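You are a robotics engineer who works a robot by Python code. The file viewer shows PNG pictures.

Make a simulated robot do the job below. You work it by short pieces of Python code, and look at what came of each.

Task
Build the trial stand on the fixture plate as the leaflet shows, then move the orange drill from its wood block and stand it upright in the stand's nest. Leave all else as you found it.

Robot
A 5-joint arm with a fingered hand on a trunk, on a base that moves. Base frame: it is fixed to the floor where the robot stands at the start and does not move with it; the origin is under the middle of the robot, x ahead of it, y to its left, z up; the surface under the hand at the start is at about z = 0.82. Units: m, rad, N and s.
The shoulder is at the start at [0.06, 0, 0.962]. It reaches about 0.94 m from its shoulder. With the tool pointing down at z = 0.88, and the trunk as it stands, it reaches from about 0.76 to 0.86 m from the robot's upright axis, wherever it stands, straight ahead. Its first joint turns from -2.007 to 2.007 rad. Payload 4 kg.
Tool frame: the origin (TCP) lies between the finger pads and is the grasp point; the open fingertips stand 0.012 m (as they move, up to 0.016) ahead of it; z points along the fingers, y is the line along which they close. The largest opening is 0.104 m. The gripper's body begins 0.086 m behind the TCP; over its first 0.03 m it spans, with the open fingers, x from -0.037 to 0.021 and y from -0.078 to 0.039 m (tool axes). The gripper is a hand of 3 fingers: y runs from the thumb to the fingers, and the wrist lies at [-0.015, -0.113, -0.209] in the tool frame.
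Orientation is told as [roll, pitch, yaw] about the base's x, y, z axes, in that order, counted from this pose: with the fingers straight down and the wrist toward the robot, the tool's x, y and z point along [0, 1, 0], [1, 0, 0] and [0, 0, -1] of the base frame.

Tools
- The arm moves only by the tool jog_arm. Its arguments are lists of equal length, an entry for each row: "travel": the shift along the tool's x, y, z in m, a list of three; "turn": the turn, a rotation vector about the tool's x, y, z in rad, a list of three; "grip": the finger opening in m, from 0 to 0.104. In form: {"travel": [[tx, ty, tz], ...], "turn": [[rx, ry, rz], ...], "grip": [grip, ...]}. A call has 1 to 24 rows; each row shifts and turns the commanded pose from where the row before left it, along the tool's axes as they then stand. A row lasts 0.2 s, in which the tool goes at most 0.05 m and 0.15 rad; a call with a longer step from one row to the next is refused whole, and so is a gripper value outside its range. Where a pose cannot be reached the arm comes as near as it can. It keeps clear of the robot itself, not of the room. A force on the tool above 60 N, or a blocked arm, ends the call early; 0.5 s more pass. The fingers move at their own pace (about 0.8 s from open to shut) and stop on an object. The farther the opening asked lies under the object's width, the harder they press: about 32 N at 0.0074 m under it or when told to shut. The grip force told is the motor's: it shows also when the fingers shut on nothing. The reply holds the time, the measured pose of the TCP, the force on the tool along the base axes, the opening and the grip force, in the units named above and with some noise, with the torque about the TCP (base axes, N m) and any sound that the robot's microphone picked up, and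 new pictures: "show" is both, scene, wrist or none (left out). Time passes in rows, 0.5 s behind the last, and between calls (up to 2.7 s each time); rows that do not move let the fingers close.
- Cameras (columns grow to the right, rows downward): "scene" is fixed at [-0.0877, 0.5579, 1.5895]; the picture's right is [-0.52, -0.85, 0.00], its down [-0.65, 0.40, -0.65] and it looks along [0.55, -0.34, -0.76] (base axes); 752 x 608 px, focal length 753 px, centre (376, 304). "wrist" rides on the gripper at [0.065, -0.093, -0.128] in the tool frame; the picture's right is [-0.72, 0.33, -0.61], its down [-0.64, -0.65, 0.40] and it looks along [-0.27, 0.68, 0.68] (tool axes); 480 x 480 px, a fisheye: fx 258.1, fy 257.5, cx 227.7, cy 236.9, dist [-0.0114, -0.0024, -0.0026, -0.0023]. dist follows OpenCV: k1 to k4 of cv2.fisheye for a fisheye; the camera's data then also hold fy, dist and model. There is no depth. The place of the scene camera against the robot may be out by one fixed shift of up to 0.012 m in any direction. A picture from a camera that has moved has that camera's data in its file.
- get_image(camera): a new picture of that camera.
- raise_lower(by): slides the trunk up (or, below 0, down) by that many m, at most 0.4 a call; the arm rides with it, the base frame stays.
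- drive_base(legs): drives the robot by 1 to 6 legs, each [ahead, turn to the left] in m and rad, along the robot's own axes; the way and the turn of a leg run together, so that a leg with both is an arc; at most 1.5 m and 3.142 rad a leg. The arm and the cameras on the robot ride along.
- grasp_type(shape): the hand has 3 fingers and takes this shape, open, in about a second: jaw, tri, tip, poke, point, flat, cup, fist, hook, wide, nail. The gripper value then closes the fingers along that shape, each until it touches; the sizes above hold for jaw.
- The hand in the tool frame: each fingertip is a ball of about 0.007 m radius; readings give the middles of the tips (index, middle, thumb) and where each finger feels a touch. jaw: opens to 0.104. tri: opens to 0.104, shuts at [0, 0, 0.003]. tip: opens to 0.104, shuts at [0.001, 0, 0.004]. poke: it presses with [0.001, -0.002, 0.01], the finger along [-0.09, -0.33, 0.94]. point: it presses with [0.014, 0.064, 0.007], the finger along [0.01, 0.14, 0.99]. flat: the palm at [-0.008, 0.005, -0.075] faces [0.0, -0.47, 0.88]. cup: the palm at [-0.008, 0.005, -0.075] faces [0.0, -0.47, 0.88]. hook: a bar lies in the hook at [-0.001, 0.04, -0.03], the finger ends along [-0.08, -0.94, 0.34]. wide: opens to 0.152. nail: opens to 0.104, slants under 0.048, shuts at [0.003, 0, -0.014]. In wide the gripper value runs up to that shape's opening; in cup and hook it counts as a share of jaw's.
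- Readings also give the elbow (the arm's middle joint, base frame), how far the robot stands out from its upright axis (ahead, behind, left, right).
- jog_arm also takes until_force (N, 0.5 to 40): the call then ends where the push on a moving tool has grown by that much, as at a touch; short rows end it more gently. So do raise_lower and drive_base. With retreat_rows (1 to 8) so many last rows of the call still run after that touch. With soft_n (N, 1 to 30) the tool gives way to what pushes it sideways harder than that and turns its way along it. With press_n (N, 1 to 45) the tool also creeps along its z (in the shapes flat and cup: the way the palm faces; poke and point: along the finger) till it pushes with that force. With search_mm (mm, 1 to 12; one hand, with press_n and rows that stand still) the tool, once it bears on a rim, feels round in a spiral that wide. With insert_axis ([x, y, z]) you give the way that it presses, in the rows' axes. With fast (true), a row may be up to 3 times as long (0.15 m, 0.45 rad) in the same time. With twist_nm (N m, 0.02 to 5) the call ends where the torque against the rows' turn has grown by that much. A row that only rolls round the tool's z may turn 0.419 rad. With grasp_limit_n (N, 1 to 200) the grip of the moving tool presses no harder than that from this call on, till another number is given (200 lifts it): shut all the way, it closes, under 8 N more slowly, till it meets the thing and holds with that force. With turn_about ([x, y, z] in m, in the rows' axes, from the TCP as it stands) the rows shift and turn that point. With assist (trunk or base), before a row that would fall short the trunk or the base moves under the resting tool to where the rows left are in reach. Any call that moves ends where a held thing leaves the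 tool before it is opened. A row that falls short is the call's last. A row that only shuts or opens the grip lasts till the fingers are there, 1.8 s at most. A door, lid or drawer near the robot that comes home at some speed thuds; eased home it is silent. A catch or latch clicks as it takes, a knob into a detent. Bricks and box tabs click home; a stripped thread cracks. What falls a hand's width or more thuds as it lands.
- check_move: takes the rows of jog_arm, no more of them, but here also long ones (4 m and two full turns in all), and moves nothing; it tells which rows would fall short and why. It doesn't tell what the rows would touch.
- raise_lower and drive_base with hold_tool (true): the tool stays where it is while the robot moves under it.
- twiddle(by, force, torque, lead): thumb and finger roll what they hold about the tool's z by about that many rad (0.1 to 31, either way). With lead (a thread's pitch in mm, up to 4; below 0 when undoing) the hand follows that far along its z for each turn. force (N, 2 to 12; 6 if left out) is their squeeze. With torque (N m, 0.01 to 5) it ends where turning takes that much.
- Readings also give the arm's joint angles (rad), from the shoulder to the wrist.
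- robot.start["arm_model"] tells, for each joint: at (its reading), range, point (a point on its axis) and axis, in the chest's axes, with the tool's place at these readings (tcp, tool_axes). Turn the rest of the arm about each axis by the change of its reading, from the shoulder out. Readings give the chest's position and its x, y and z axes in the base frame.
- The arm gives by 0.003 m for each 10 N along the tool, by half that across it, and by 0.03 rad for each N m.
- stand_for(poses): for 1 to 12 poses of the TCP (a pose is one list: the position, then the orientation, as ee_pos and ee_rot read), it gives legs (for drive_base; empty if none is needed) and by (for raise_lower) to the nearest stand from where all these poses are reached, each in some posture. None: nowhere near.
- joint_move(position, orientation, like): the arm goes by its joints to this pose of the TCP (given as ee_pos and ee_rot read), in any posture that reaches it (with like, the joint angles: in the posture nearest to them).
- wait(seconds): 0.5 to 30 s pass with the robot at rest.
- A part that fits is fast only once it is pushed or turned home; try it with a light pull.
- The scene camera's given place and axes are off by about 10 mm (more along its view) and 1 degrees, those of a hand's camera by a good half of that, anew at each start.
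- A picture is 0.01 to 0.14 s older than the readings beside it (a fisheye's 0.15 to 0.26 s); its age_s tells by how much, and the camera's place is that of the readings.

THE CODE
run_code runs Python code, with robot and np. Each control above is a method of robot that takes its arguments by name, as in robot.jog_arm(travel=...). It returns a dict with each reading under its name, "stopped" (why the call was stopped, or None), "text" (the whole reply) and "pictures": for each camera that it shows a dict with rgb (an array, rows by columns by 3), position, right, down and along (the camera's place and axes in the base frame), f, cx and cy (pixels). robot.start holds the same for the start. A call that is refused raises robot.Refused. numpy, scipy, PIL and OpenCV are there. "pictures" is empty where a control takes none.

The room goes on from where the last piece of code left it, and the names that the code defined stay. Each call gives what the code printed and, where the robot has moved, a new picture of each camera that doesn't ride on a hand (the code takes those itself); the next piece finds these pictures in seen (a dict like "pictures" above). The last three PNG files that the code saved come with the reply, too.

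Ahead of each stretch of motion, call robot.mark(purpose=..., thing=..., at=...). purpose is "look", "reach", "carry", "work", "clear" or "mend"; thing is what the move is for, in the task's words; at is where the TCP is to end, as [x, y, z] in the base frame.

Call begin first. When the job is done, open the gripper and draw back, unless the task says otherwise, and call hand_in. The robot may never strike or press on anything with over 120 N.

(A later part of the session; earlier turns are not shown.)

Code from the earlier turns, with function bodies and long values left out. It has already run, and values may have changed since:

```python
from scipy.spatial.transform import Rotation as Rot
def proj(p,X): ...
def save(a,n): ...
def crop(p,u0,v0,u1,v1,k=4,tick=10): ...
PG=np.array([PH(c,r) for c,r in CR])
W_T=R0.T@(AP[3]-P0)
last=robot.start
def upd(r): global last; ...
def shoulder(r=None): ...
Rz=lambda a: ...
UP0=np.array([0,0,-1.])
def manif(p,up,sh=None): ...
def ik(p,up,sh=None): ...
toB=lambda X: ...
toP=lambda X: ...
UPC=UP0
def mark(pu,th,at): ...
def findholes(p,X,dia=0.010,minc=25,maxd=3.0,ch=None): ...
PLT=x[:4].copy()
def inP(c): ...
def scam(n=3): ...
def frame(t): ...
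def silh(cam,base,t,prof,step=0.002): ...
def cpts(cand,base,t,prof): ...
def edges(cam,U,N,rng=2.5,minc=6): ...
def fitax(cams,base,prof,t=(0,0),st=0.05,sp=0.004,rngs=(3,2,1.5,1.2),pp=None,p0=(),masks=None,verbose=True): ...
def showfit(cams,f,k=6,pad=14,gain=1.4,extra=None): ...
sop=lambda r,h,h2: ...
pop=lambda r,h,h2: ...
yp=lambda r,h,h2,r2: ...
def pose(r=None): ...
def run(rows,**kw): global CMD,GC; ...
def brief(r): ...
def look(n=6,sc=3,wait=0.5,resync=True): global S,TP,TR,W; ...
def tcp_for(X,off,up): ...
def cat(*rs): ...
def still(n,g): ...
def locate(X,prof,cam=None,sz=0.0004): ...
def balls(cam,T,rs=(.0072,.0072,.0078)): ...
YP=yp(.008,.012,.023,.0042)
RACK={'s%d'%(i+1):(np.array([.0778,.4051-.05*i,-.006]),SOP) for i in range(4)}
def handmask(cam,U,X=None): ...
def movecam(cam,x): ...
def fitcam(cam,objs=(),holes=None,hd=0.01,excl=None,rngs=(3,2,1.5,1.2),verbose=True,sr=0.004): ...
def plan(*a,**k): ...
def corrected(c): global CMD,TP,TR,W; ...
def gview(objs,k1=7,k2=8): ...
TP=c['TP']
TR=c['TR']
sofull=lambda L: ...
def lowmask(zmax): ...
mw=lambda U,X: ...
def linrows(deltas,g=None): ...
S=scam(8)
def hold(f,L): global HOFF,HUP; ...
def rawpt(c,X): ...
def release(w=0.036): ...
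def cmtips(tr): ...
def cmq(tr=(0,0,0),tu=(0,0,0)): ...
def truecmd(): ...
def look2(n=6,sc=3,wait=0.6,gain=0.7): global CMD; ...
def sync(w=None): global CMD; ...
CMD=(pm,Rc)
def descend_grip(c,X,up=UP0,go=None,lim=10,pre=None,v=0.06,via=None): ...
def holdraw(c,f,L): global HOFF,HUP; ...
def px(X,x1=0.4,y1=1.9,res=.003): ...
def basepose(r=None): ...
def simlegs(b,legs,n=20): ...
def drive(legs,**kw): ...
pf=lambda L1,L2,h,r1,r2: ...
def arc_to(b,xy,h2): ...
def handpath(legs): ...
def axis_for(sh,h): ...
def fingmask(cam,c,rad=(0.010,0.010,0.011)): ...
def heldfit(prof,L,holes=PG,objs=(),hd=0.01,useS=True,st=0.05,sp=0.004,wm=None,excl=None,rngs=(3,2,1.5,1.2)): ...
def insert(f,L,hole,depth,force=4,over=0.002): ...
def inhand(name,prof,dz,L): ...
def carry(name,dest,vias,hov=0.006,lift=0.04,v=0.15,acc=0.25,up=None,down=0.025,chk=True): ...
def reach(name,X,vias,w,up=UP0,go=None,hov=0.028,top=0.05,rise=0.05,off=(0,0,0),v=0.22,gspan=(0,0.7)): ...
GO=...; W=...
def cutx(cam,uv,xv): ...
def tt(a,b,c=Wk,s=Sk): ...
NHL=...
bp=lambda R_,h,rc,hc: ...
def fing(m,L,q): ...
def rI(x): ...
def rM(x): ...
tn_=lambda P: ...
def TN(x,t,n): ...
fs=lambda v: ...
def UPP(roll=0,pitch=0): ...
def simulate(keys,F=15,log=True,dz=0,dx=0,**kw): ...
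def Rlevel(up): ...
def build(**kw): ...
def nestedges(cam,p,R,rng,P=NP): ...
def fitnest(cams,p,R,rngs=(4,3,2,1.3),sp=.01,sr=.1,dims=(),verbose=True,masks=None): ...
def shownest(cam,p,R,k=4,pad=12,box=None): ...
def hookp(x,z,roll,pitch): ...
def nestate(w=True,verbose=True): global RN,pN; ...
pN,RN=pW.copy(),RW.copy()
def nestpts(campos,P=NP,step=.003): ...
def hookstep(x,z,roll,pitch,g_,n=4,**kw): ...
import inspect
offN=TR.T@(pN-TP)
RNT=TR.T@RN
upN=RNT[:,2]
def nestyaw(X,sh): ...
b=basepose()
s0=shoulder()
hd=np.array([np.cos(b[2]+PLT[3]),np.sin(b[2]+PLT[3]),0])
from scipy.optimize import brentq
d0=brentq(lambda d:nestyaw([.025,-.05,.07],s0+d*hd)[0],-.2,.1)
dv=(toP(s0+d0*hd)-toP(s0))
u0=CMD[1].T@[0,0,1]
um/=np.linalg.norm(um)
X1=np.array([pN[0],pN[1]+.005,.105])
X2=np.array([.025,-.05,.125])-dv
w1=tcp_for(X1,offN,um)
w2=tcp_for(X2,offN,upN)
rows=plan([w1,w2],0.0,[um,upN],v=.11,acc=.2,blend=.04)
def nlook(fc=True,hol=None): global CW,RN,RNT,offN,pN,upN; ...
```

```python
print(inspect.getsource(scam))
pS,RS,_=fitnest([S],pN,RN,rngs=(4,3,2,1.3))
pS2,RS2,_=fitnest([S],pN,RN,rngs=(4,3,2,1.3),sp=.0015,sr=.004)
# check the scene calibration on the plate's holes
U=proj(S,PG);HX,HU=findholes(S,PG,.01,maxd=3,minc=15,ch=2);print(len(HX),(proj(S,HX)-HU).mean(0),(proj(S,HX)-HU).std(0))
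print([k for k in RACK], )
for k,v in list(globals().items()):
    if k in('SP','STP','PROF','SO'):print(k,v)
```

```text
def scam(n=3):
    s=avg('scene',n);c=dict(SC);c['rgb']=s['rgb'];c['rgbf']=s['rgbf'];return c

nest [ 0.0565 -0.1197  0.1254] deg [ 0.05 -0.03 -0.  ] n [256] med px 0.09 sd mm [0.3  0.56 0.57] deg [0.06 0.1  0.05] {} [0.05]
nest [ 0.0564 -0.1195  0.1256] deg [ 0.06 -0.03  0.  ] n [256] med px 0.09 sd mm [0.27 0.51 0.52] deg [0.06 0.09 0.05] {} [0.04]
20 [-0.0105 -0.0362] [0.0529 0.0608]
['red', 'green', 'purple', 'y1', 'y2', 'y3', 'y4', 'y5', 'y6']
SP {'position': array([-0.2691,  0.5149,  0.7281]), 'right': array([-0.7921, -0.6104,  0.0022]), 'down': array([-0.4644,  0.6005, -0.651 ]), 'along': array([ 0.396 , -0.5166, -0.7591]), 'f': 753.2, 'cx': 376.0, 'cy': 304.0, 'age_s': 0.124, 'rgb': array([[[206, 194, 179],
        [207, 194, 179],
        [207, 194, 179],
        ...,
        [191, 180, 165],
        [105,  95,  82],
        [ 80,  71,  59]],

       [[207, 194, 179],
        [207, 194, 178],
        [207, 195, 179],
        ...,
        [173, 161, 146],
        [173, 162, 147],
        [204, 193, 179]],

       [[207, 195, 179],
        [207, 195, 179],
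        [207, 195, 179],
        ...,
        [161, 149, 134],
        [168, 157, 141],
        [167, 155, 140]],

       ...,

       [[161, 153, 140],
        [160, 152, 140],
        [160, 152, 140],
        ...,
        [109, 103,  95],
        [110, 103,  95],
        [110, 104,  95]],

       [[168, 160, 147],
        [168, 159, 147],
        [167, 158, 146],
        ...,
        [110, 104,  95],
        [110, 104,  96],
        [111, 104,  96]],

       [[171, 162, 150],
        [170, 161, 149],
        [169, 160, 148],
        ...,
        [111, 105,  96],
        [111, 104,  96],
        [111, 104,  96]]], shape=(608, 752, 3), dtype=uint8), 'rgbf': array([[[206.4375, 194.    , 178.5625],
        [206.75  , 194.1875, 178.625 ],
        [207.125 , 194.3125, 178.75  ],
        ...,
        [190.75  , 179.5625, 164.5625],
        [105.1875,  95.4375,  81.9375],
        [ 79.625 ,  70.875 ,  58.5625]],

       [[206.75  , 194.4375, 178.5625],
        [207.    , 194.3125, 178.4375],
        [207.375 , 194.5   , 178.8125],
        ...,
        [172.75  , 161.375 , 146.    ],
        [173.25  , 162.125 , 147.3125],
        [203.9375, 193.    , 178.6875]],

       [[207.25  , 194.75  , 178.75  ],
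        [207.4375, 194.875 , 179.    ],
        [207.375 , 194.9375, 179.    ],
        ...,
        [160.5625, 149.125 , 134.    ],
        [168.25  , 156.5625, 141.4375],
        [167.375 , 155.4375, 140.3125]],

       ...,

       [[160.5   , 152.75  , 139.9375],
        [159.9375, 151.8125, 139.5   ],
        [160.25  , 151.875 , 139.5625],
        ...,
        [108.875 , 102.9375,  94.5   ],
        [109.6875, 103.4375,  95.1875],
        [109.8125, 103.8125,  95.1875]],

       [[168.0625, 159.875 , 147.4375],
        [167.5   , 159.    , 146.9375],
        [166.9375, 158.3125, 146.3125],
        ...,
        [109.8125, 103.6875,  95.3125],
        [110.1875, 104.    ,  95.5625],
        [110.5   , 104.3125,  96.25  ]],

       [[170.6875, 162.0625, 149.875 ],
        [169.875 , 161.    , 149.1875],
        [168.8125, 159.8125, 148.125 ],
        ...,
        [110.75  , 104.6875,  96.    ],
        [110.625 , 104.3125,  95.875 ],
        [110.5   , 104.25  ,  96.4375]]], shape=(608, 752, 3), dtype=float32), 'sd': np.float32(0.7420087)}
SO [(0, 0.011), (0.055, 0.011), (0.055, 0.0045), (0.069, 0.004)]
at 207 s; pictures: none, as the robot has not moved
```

```python
drive([[-0.0762,0]])
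nlook()
pS,RS,_=fitnest([S],pN,RN,rngs=(5,4,3,2,1.3))
save(shownest(S,pS,RS,k=4,pad=50),'b.png');save(shownest(W,pN,RN,k=2,box=(0,0,480,480)),'a.png')
```

```text
t 208.8 P [ 0.0994 -0.0236  0.0594] up [ 0.348  0.264 -0.9  ] F [ 0.4  0.7 -3.3] w 0.0 30.4 stop None
   | touch: [[0.0104, -0.0052, -0.0603], [-0.0061, -0.0031, -0.0677], [0.0247, 0.0005, -0.0655]]
base [-0.4902 -0.1208] -65.3 shoulder [-0.4651 -0.1753  0.1168]
servo resid (tool) mm [-0.3  2.  -1.8] rad [-0.001 -0.001  0.001]
nest [ 0.0247 -0.0501  0.1265] deg [0.22 0.01 0.14] n [142] med px 0.17 sd mm [0.05 0.02 0.12] deg [0.09 0.05 0.04] {} [-0.15]
in-hand shift mm [-0.  0.  0.] deg [-0.07 -0.06 -0.05] 30.2 [-0.05, 0.07, -3.28] [[0.0102, -0.0051, -0.0607], [-0.0065, -0.0023, -0.0672], [0.0251, 0.0003, -0.0651]]
nest [ 0.0246 -0.0499  0.1257] deg [ 0.08 -0.06  0.06] n [265] med px 0.10 sd mm [0.26 0.47 0.55] deg [0.06 0.1  0.04] {} [0.06]
at 209 s; pictures: scene, b.png, a.png
```

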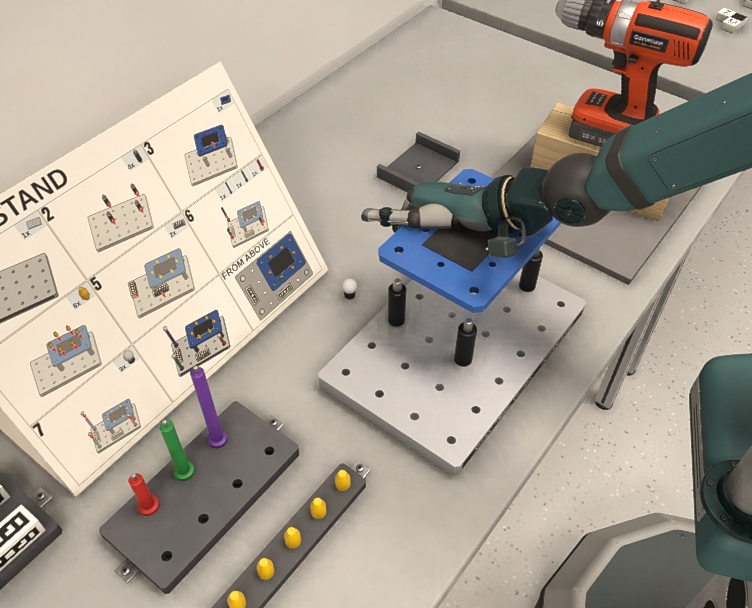

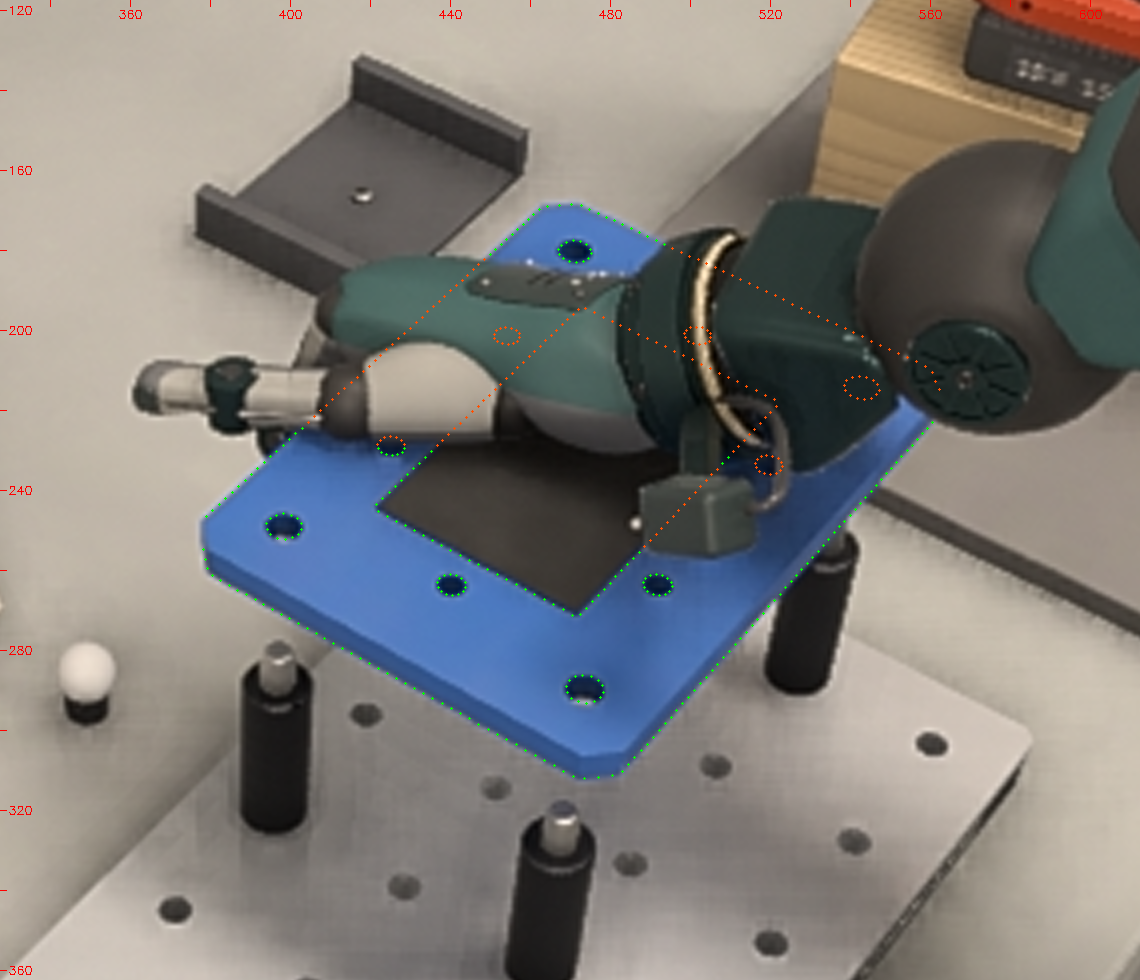

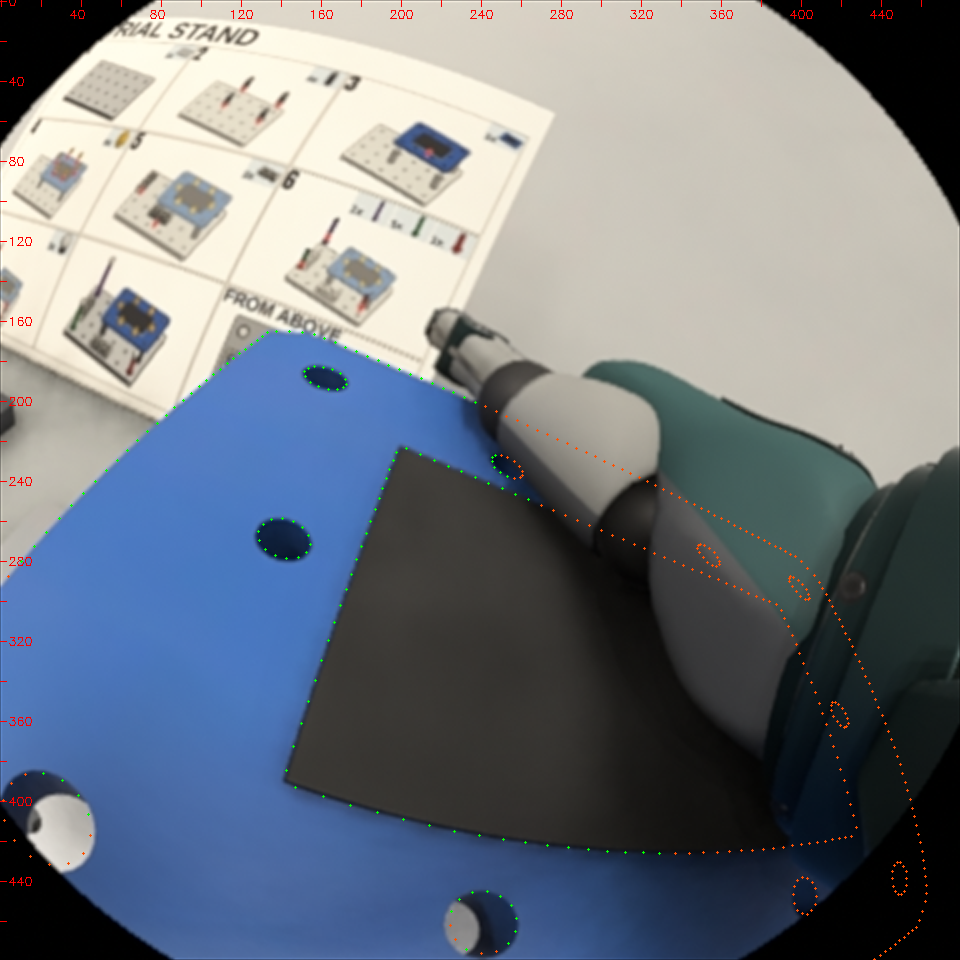

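```python
def shift(d,v=.06,acc=.2,g=None,**kw):
    u=CMD[1].T@[0,0,1];return run(plan([CMD[0]+Rz(PLT[3])@np.array(d)],g,[u],v=v,acc=acc),**kw)
shift([.0004,0,.088-.1258])
nlook()
pS,RS,_=fitnest([S],pN,RN,rngs=(3,2,1.3))
save(shownest(S,pS,RS,k=5,pad=30),'b.png');save(shownest(W,pN,RN,k=2,box=(0,0,480,480)),'a.png')
```

```text
t 210.5 P [ 0.0977 -0.0227  0.0205] up [ 0.348  0.263 -0.9  ] F [ 0.2  1.  -2.8] w 0.0 30.3 stop None
   | touch: [[0.0096, -0.0048, -0.0605], [-0.0054, -0.0024, -0.0669], [0.0253, 0.0009, -0.0655]]
servo resid (tool) mm [ 0.2 -0.  -1.3] rad [ 0.001 -0.    -0.001]
nest [ 0.0234 -0.0494  0.088 ] deg [0.29 0.02 0.25] n [146] med px 0.18 sd mm [0.06 0.02 0.13] deg [0.1  0.06 0.04] {} [-0.14]
in-hand shift mm [-0.  -0.   0.1] deg [-0.07  0.08  0.01] 29.8 [0.03, -0.06, -2.86] [[0.0103, -0.0054, -0.0603], [-0.0055, -0.0032, -0.0668], [0.0253, 0.0004, -0.0646]]
nest [ 0.0238 -0.0497  0.0891] deg [-0.    0.06  0.01] n [259] med px 0.11 sd mm [0.3  0.54 0.67] deg [0.08 0.12 0.05] {} [0.07]
at 211 s; pictures: scene, b.png, a.png
```

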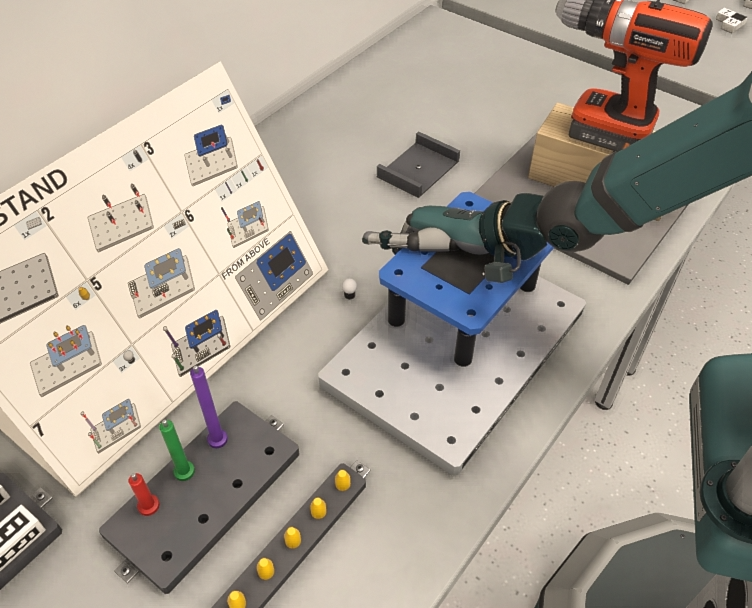

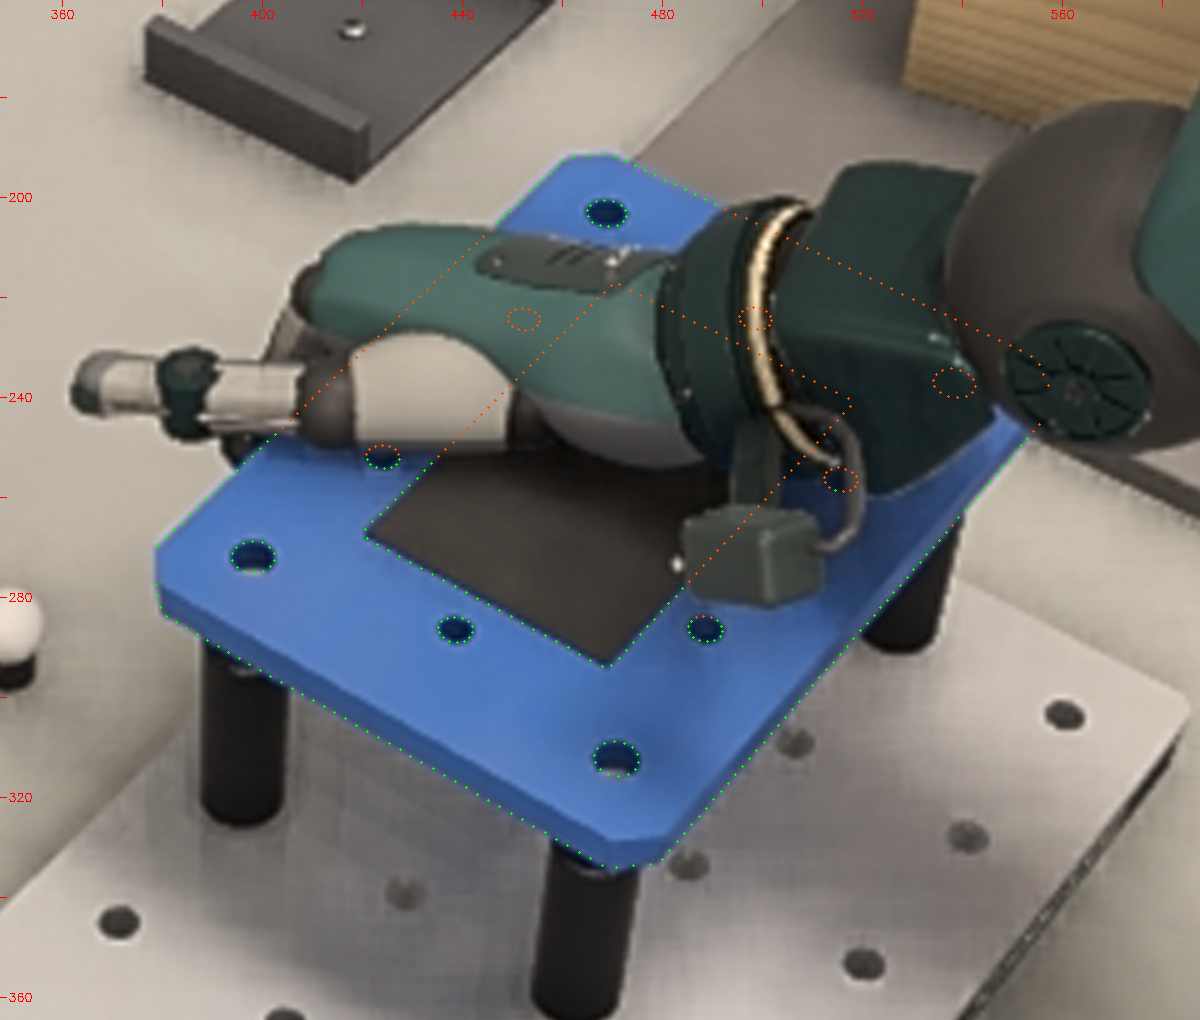

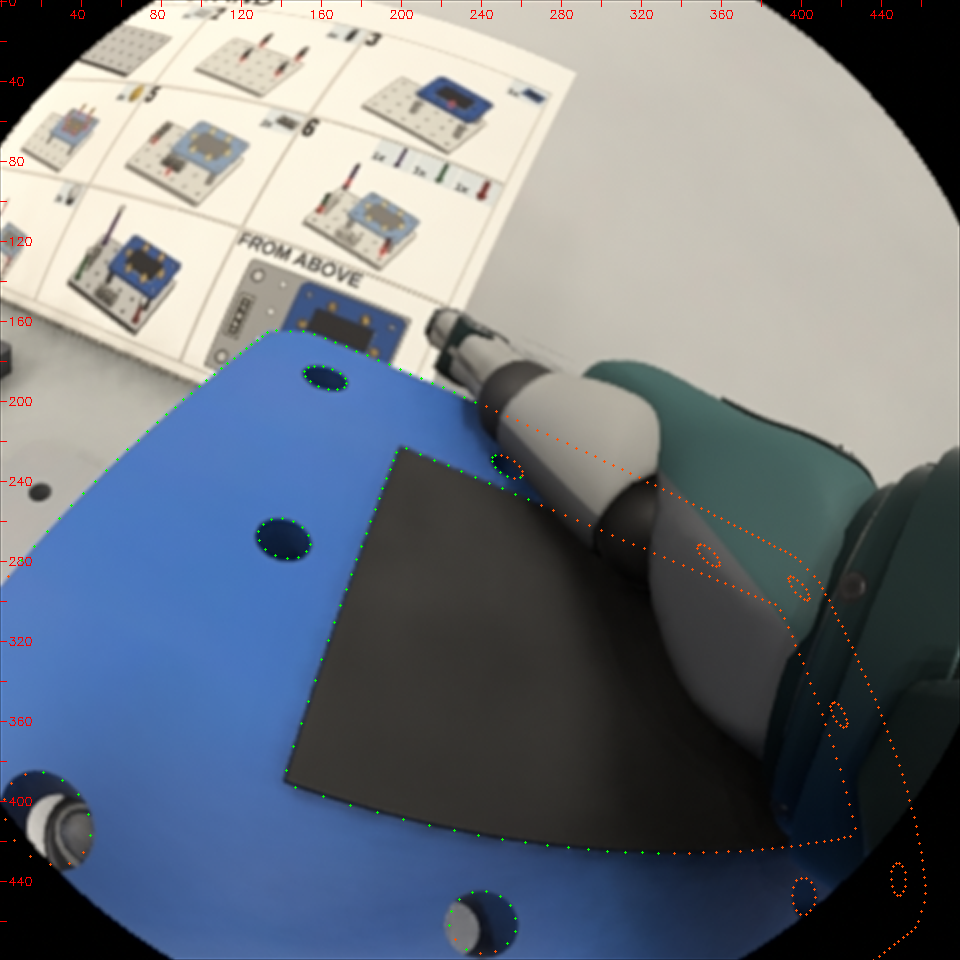

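```python
r=run(linrows([[.0012,-.0002,-.001],[0,0,-.002]]+[[0,0,-.0035]]*5),until_force=6)
nlook()
pS,RS,_=fitnest([S],pN,RN,rngs=(3,2,1.3))
save(shownest(S,pS,RS,k=5,pad=30),'b.png');save(shownest(W,pN,RN,k=2,box=(0,0,480,480)),'a.png')
```

```text
t 213.3 P [ 0.0989 -0.021   0.0019] up [ 0.347  0.262 -0.9  ] F [-0.7 -1.2 -2.4] w 0.0 30.1 stop stopped in row 7: the force on the tool changed by as much as was asked; the commanded pose now lies on the row's line, as far along as the tool got
   | touch: [[0.01, -0.0054, -0.0599], [-0.0063, -0.0028, -0.0664], [0.0256, 0.0009, -0.0651]]
   | stopped in row 7: the force on the tool changed by as much as was asked; the commanded pose now lies on the row's line, as far along as the tool got
servo resid (tool) mm [ 1.9 -0.4 -0.8] rad [ 0.001 -0.    -0.001]
nest [ 0.0245 -0.0478  0.0691] deg [0.26 0.05 0.32] n [137] med px 0.16 sd mm [0.05 0.02 0.14] deg [0.1  0.06 0.04] {} [-0.08]
in-hand shift mm [-0.1 -0.  -0.1] deg [ 0.01 -0.01 -0.04] 29.8 [0.48, -0.67, -2.27] [[0.0102, -0.0048, -0.0613], [-0.0061, -0.0033, -0.0678], [0.0247, 0.0007, -0.0652]]
nest [ 0.0247 -0.0485  0.0702] deg [-0.22  0.27  0.06] n [250] med px 0.11 sd mm [0.32 0.58 0.74] deg [0.08 0.14 0.06] {} [0.09]
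at 214 s; pictures: scene, b.png, a.png
```

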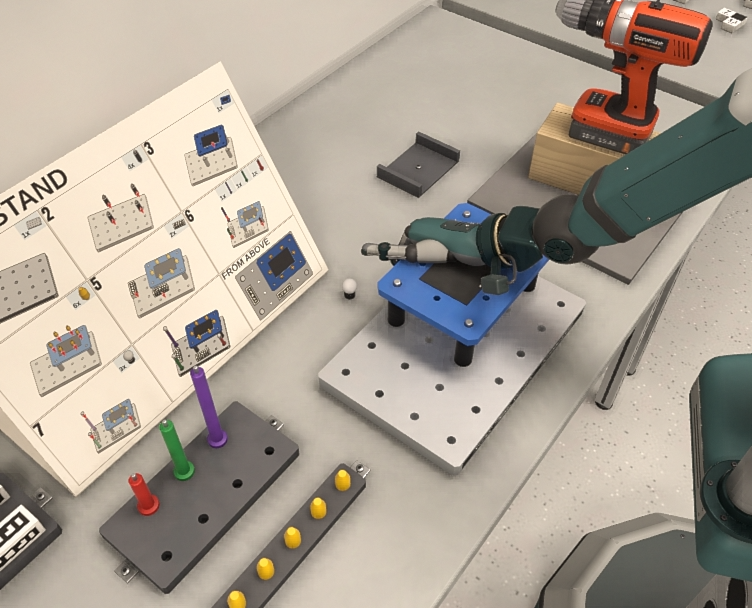

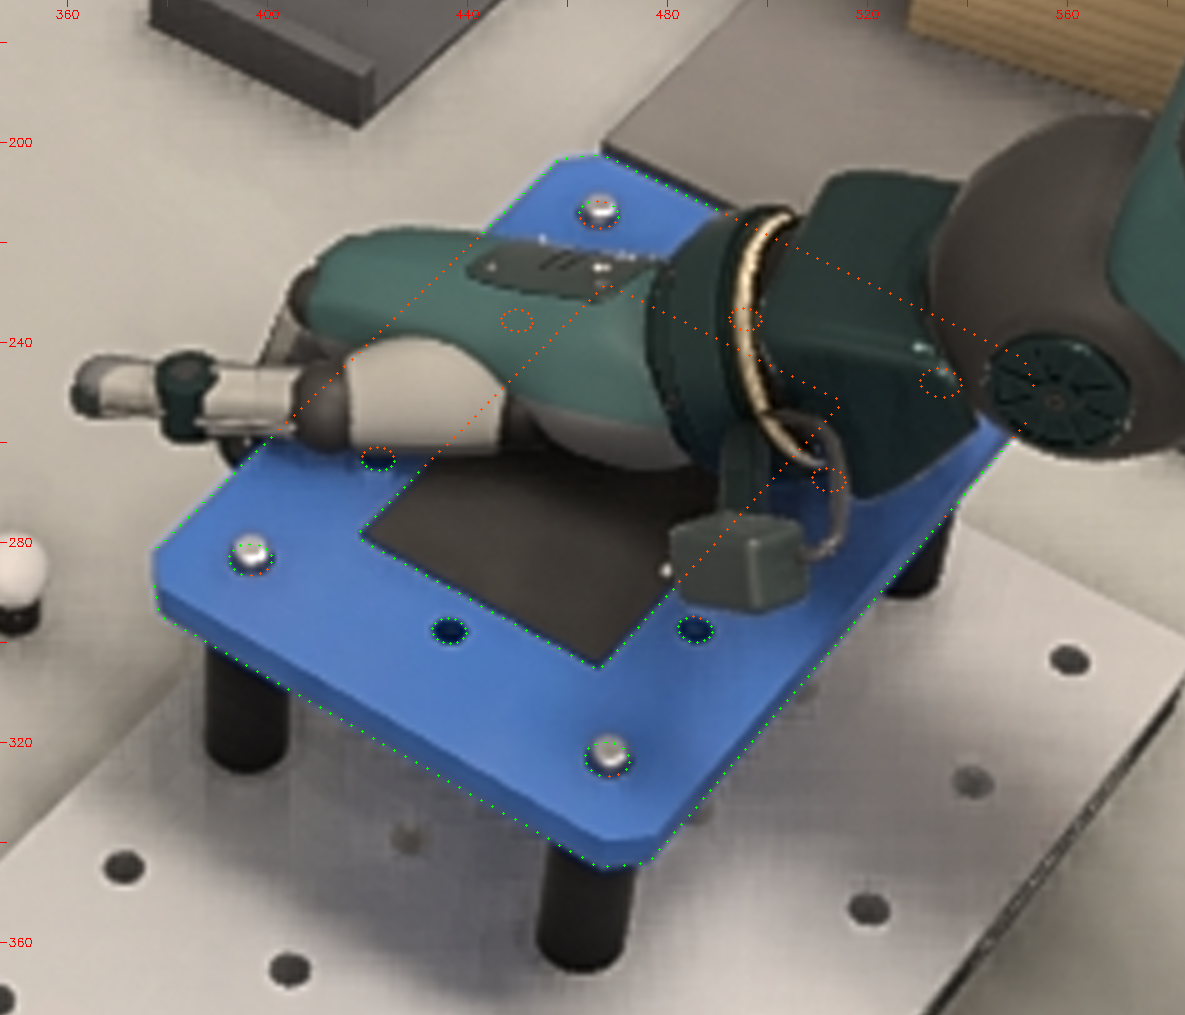

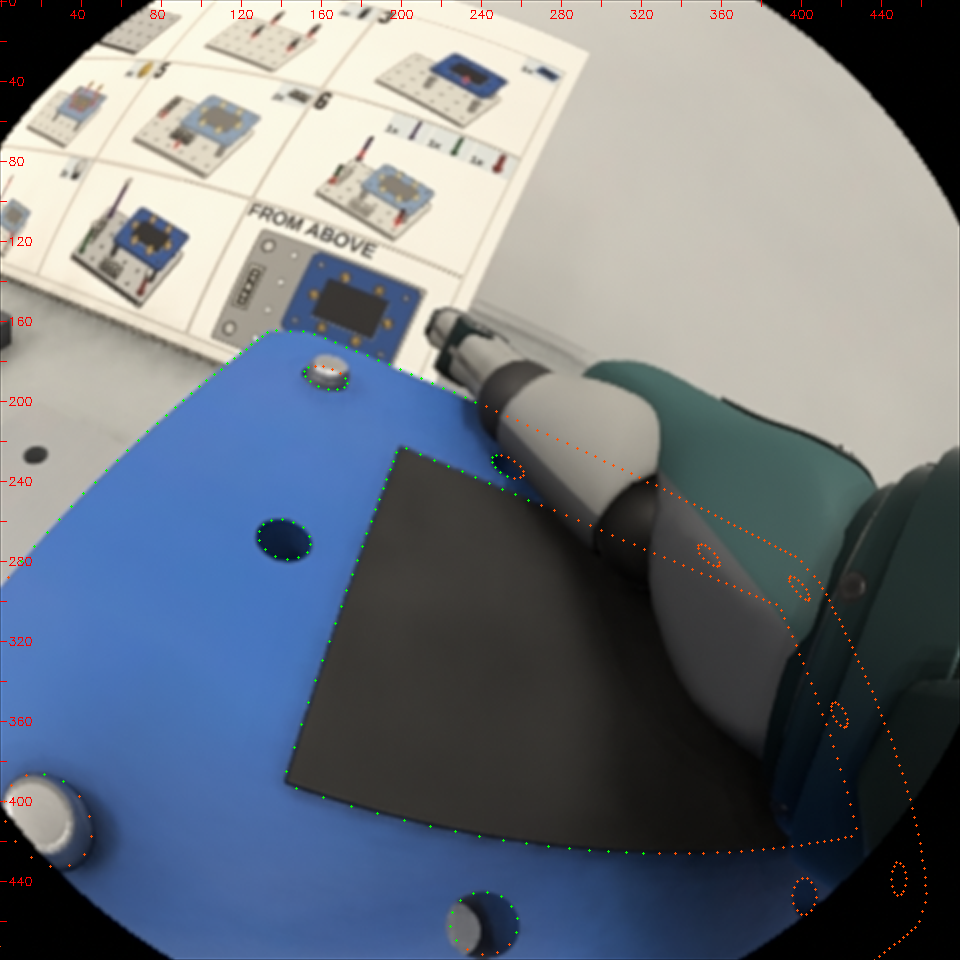

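```python
print(RACK['y1'],YP,GO,UP0,UPC,NHL)
mark('clear','blue nest',toB([.07,.04,.17]))
run(still(1,.03));run(still(1,.07))
look(3,3,wait=0,resync=False);print(last['fingertips'],last['touch'],(np.array(last['fingertips'])@TR.T+TP))
pS,RS,_=fitnest([S],pN,RN,rngs=(3,2,1.3))
save(shownest(S,pS,RS,k=5,pad=30),'b.png')
```

```text
(array([-0.0102,  0.235 , -0.0097]), [(0, 0.008), (0.012, 0.008), (0.023, 0.0042)]) [(0, 0.008), (0.012, 0.008), (0.023, 0.0042)] [0.0002 0.     0.004 ] [ 0.  0. -1.] [ 0.  0. -1.] [[ 0.05   0.075  0.   ]
 [ 0.05  -0.075  0.   ]
 [-0.05  -0.075  0.   ]
 [-0.05   0.075  0.   ]
 [ 0.045  0.03   0.   ]
 [ 0.045 -0.03   0.   ]
 [ 0.    -0.065  0.   ]
 [-0.045 -0.03   0.   ]
 [-0.045  0.03   0.   ]
 [ 0.     0.065  0.   ]]
t 215.0 P [ 0.0991 -0.0231  0.0033] up [ 0.35   0.263 -0.899] F [ 0.8 -1.   2.7] w 0.0114 0.0 stop None
   | mean force: [0.78, -0.73, 1.85]
   | touch: [-, -, [0.0267, 0.0003, -0.0621]]
t 215.8 P [ 0.0992 -0.0233  0.0032] up [ 0.349  0.263 -0.9  ] F [0.1 0.4 2.7] w 0.027 0.1 stop None
   | mean force: [0.22, -0.62, 2.81]
   | touch: [-, -, [0.0272, 0.0009, -0.0615]]
[[0.0072, 0.0166, -0.0261], [-0.0098, 0.0187, -0.0211], [0.0504, 0.0474, -0.0423]] [None, None, [0.0272, 0.0009, -0.0615]] [[ 0.1077 -0.0273  0.0336]
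 [ 0.1106 -0.0419  0.0237]
 [ 0.134   0.0038  0.0713]]
nest [ 0.0249 -0.0495  0.0696] deg [-0.13  0.1   0.04] n [253] med px 0.12 sd mm [0.33 0.6  0.76] deg [0.08 0.15 0.05] {} [0.07]
at 216 s; pictures: scene, b.png
```

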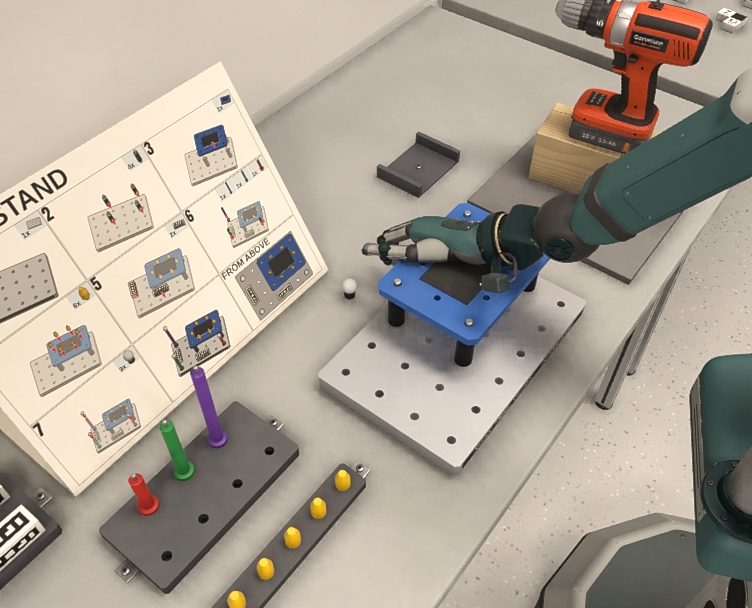

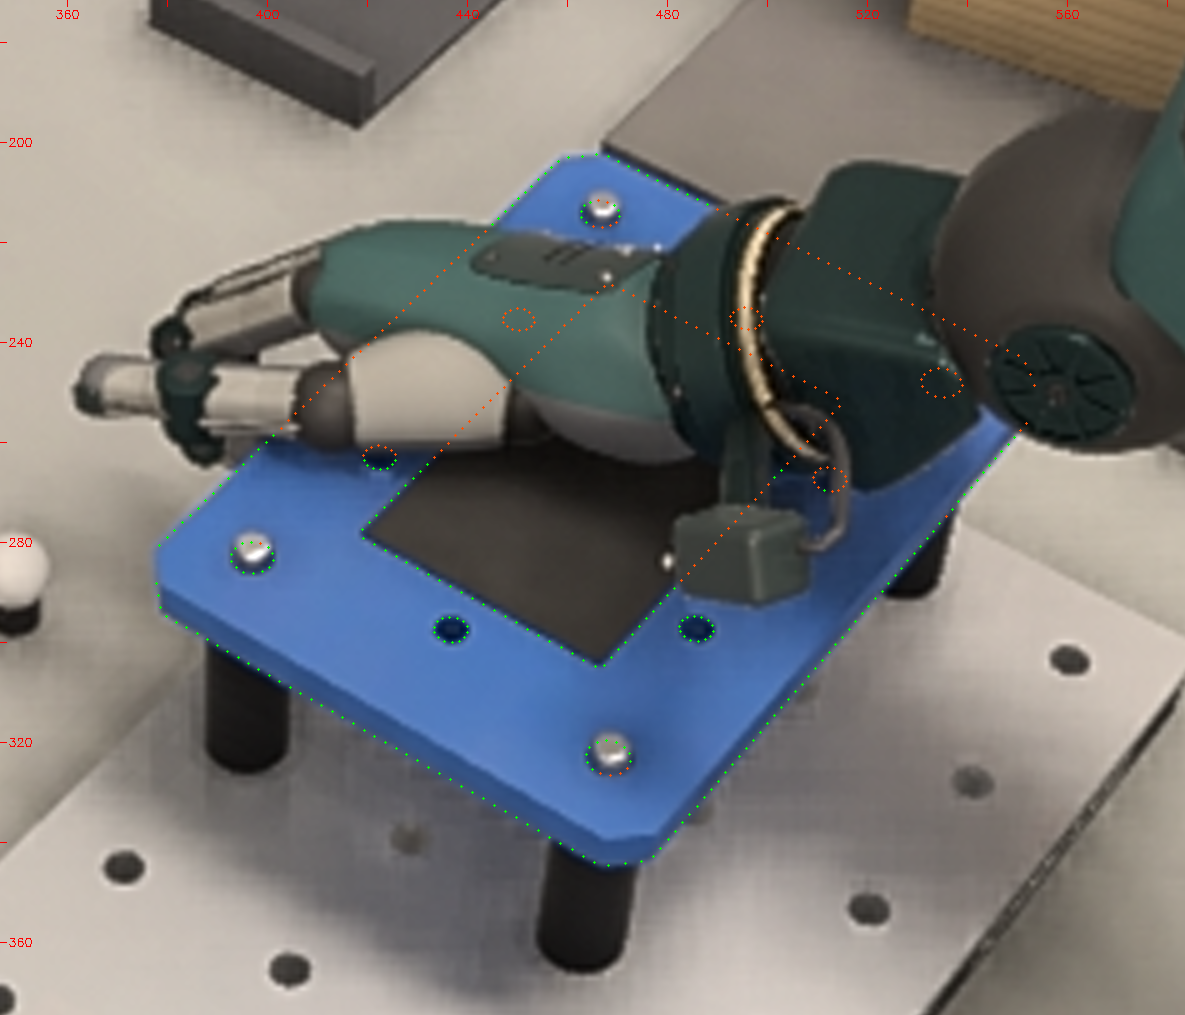

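```python
sync();p=CMD[0];u0=CMD[1].T@[0,0,1];Z=Rz(PLT[3])
rows=plan([p+Z@[.016,0,.012],p+Z@[.02,0,.10],toB([.07,.04,.17])],.104,[u0,u0,UP0],vs=[.05,.14,.22],blend=[.008,.03,0],gspan=(0,.4))
print(robot.check_move(**{k:v[:24] for k,v in rows.items()})['text'].split('\n')[0])
run(rows)
mark('reach','yellow pin',toB([-.0102,.235,.003]))
upd(robot.grasp_type(shape='tip'));GC=.104
drive([[-.19,0]])
look2(5,3,wait=.5)
pS,RS,_=fitnest([S],pS,RS,rngs=(3,2,1.3))
save(crop(W,0,0,480,480,2,40),'a.png')
```

```text
every row is in reach
t 218.6 P [0.0699 0.0399 0.1698] up [ 0.     0.001 -1.   ] F [0.6 0.7 0.6] w 0.0397 0.0 stop None
t 221.3 P [-0.0094  0.2109  0.1698] up [-0.    -0.001 -1.   ] F [0.5 1.2 0.9] w 0.0966 0.0 stop None
base [-0.5677  0.0513] -65.3 shoulder [-0.5427 -0.0033  0.1168]
servo resid (tool) mm [ 0.5 -0.2 -1.3] rad [ 0.001 -0.    -0.002]
nest [ 0.0244 -0.048   0.0715] deg [ 0.36 -0.41  0.19] n [126] med px 0.13 sd mm [1.11 2.6  3.2 ] deg [0.43 0.57 0.17] {} [0.07]
at 229 s; pictures: scene, a.png
```

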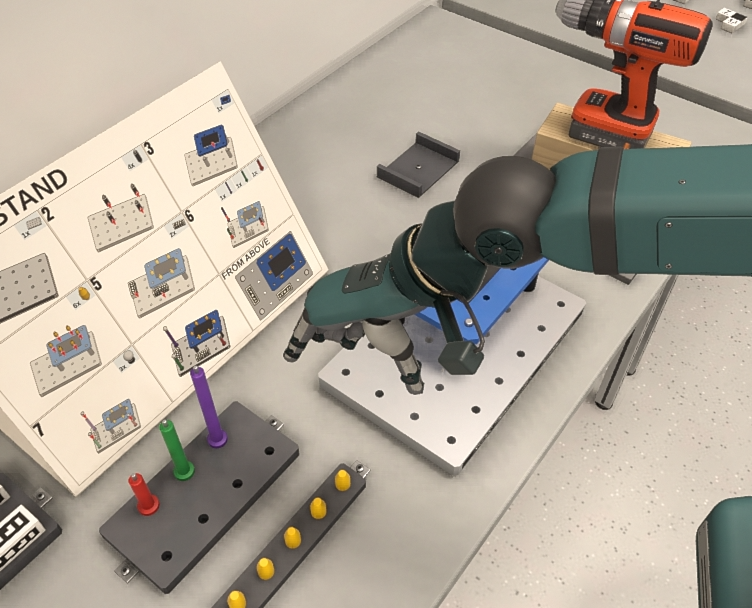

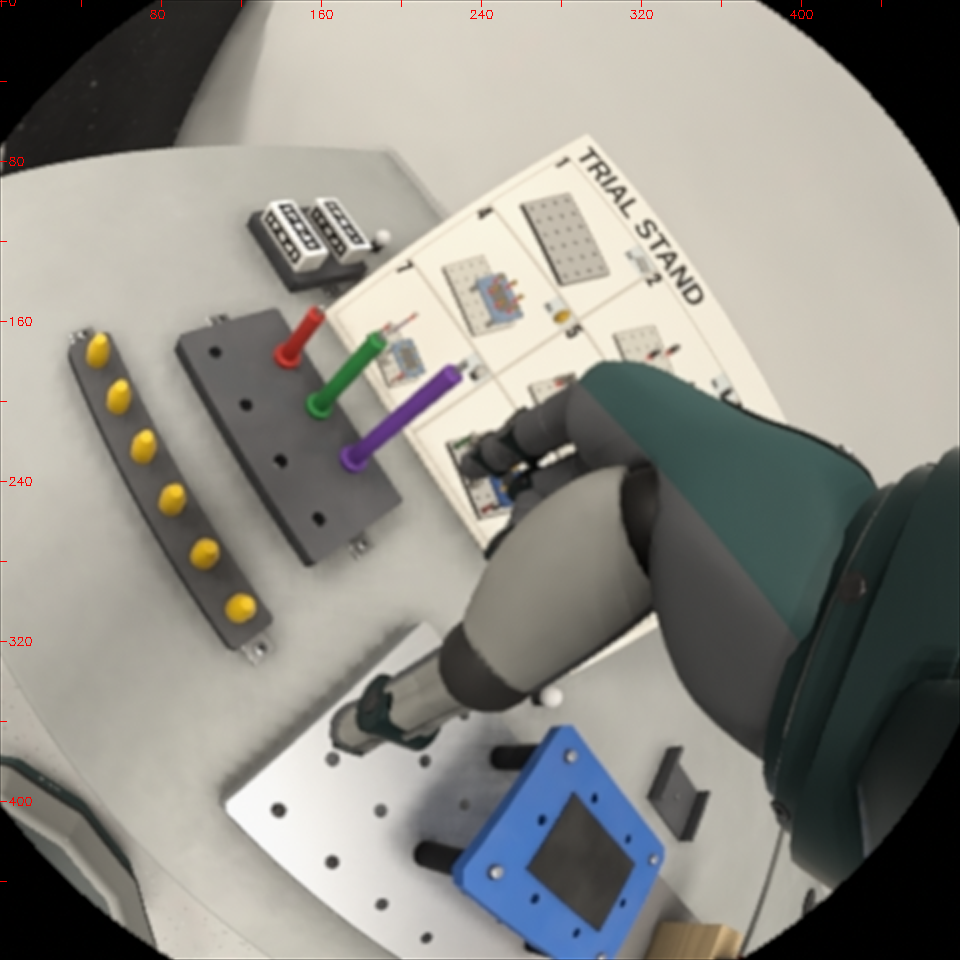

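```python
def go(wps,ups,grip=None,vs=None,blend=.03,gspan=(0,.7),acc=.45,**kw):
    rows=plan(wps,grip,ups,vs=vs,blend=blend,gspan=gspan,acc=acc)
    t=robot.check_move(**{k:q[:24] for k,q in rows.items()})['text'].split('\n')[0]
    if 'every row' not in t: raise Exception(t)
    return run(rows,**kw)
GH=np.array([0,0,.0085])
g=tcp_for(RACK['y1'][0]+GH,GO,UP0);mark('reach','yellow pin',g)
go([g+[0,0,.06],g+[0,0,.028]],UP0,.036,[.2,.07],blend=.02)
look2(5,3);c=fitcam(W,list(RACK.values()),PG)
f=fitax([c,S],RACK['y1'][0],YP,masks=[lambda U,X:handmask(c,U),fingmask(S,c)],st=.005)
print(c['TP'],c['TP']+c['TR']@GO,last['fingertips'])
save(crop(W,80,160,300,380,4,20),'a.png')
```

```text
t 231.2 P [-0.0107  0.2338  0.0307] up [ 0.001 -0.002 -1.   ] F [0.  0.6 1. ] w 0.0356 0.1 stop None
servo resid (tool) mm [-0.3 -1.  -1.5] rad [ 0.002  0.    -0.   ]
camfit d [ 0.0011 -0.0001  0.0022] rot [-0.0009 -0.0008 -0.002 ] n 479 10 med 0.51 sd [0.0001 0.0001 0.0001]
fit [-0.0101  0.2352 -0.01  ] tilt [-0.005 -0.005] bias [0.04 0.08] [] n [36, 53] med px 0.11 sd [0.0002 0.0002 0.0003 0.0105 0.0104]
[-0.0096  0.2337  0.0333] [-0.0097  0.2339  0.0293] [[0.0002, 0.0252, 0.0041], [-0.0088, -0.0039, -0.0465], [0.0002, -0.0259, 0.0028]]
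at 232 s; pictures: scene, a.png
```

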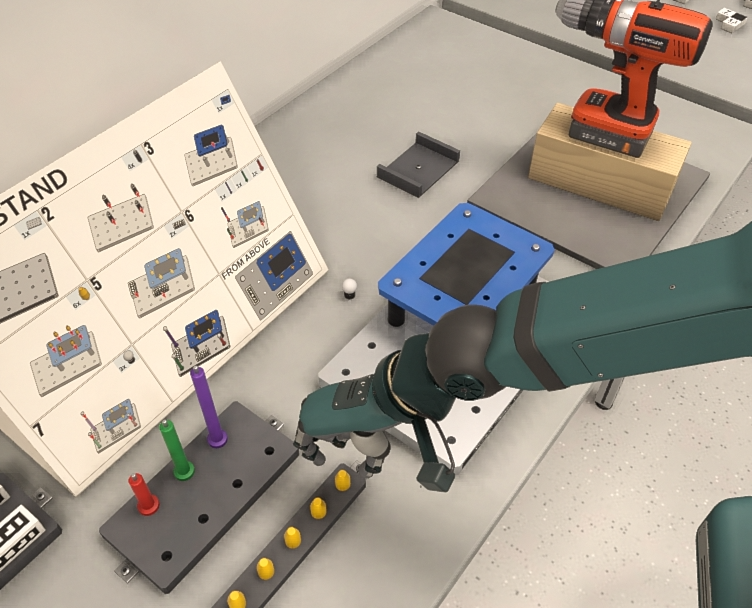

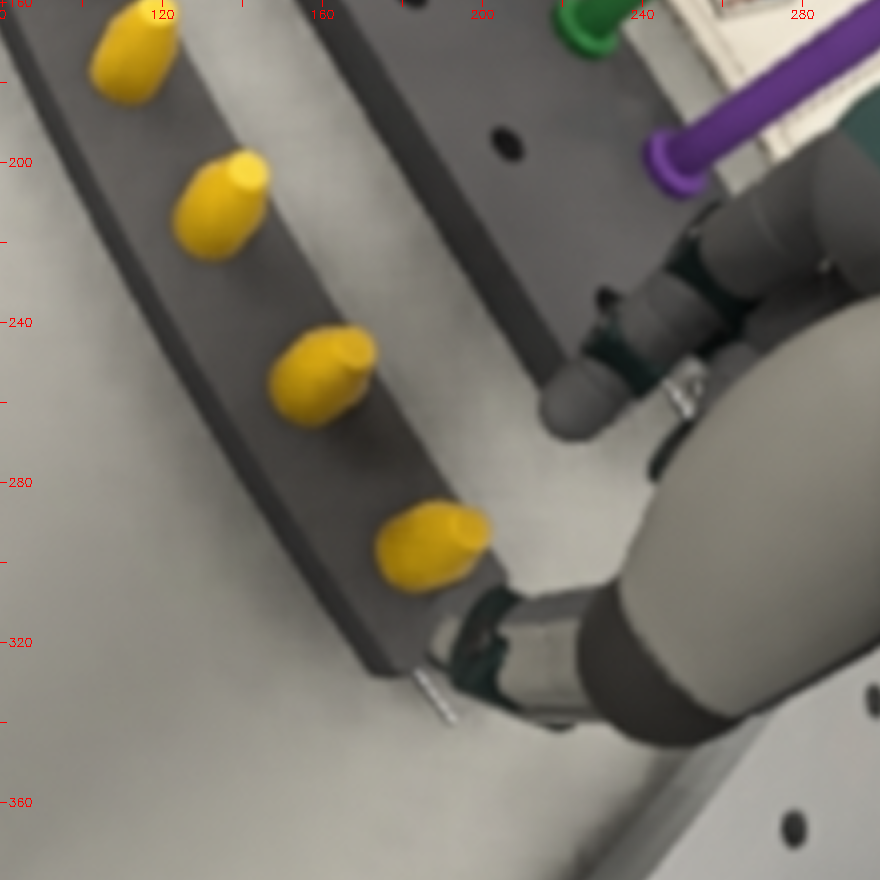

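```python
descend_grip(c,RACK['y1'][0]+GH,lim=8,pre=.026)
look2(5,3,wait=.6);print(last['grip_force'],last['fingertips'],last['touch'])
LY=.01
f=inhand('y1',YP,0,LY);print(f['cams'][0]['TP'])
save(showfit(f['cams'],f,8,20),'a.png')
```

```text
t 232.8 P [-0.009   0.2351  0.0018] up [ 0.001 -0.003 -1.   ] F [ 0.7 -0.7  0.8] w 0.0363 0.1 stop None
t 235.1 P [-0.0087  0.2351  0.002 ] up [ 0.001 -0.002 -1.   ] F [1.1 0.1 0.6] w 0.0104 8.1 stop None
   | mean force: [0.55, 0.67, 0.34]
   | touch: [[0.0007, 0.0058, 0.0042], -, [0.0003, -0.0091, 0.0029]]
[[0.0011, 0.0114, 0.0035], [-0.0089, -0.0029, -0.0521], [-0.0007, -0.0145, 0.0031]]
servo resid (tool) mm [-0.9  2.1 -2.5] rad [0.002 0.002 0.   ]
7.7 [[0.0011, 0.0114, 0.0035], [-0.009, -0.0032, -0.0566], [-0.0007, -0.0145, 0.0031]] [[0.0012, 0.0063, 0.0053], None, [0.0005, -0.009, 0.0037]]
fit [-0.0112  0.2354 -0.0093] tilt [-0.027 -0.014] bias [0.   0.02] [] n [12, 21] med px 0.07 sd [0.0003 0.0002 0.0006 0.0158 0.0121]
grip pt in tool [ 0.0014 -0.0016  0.003 ] [-0.004 -0.033 -0.999]
[-0.0095  0.2346  0.0025]
at 236 s; pictures: scene, a.png
```

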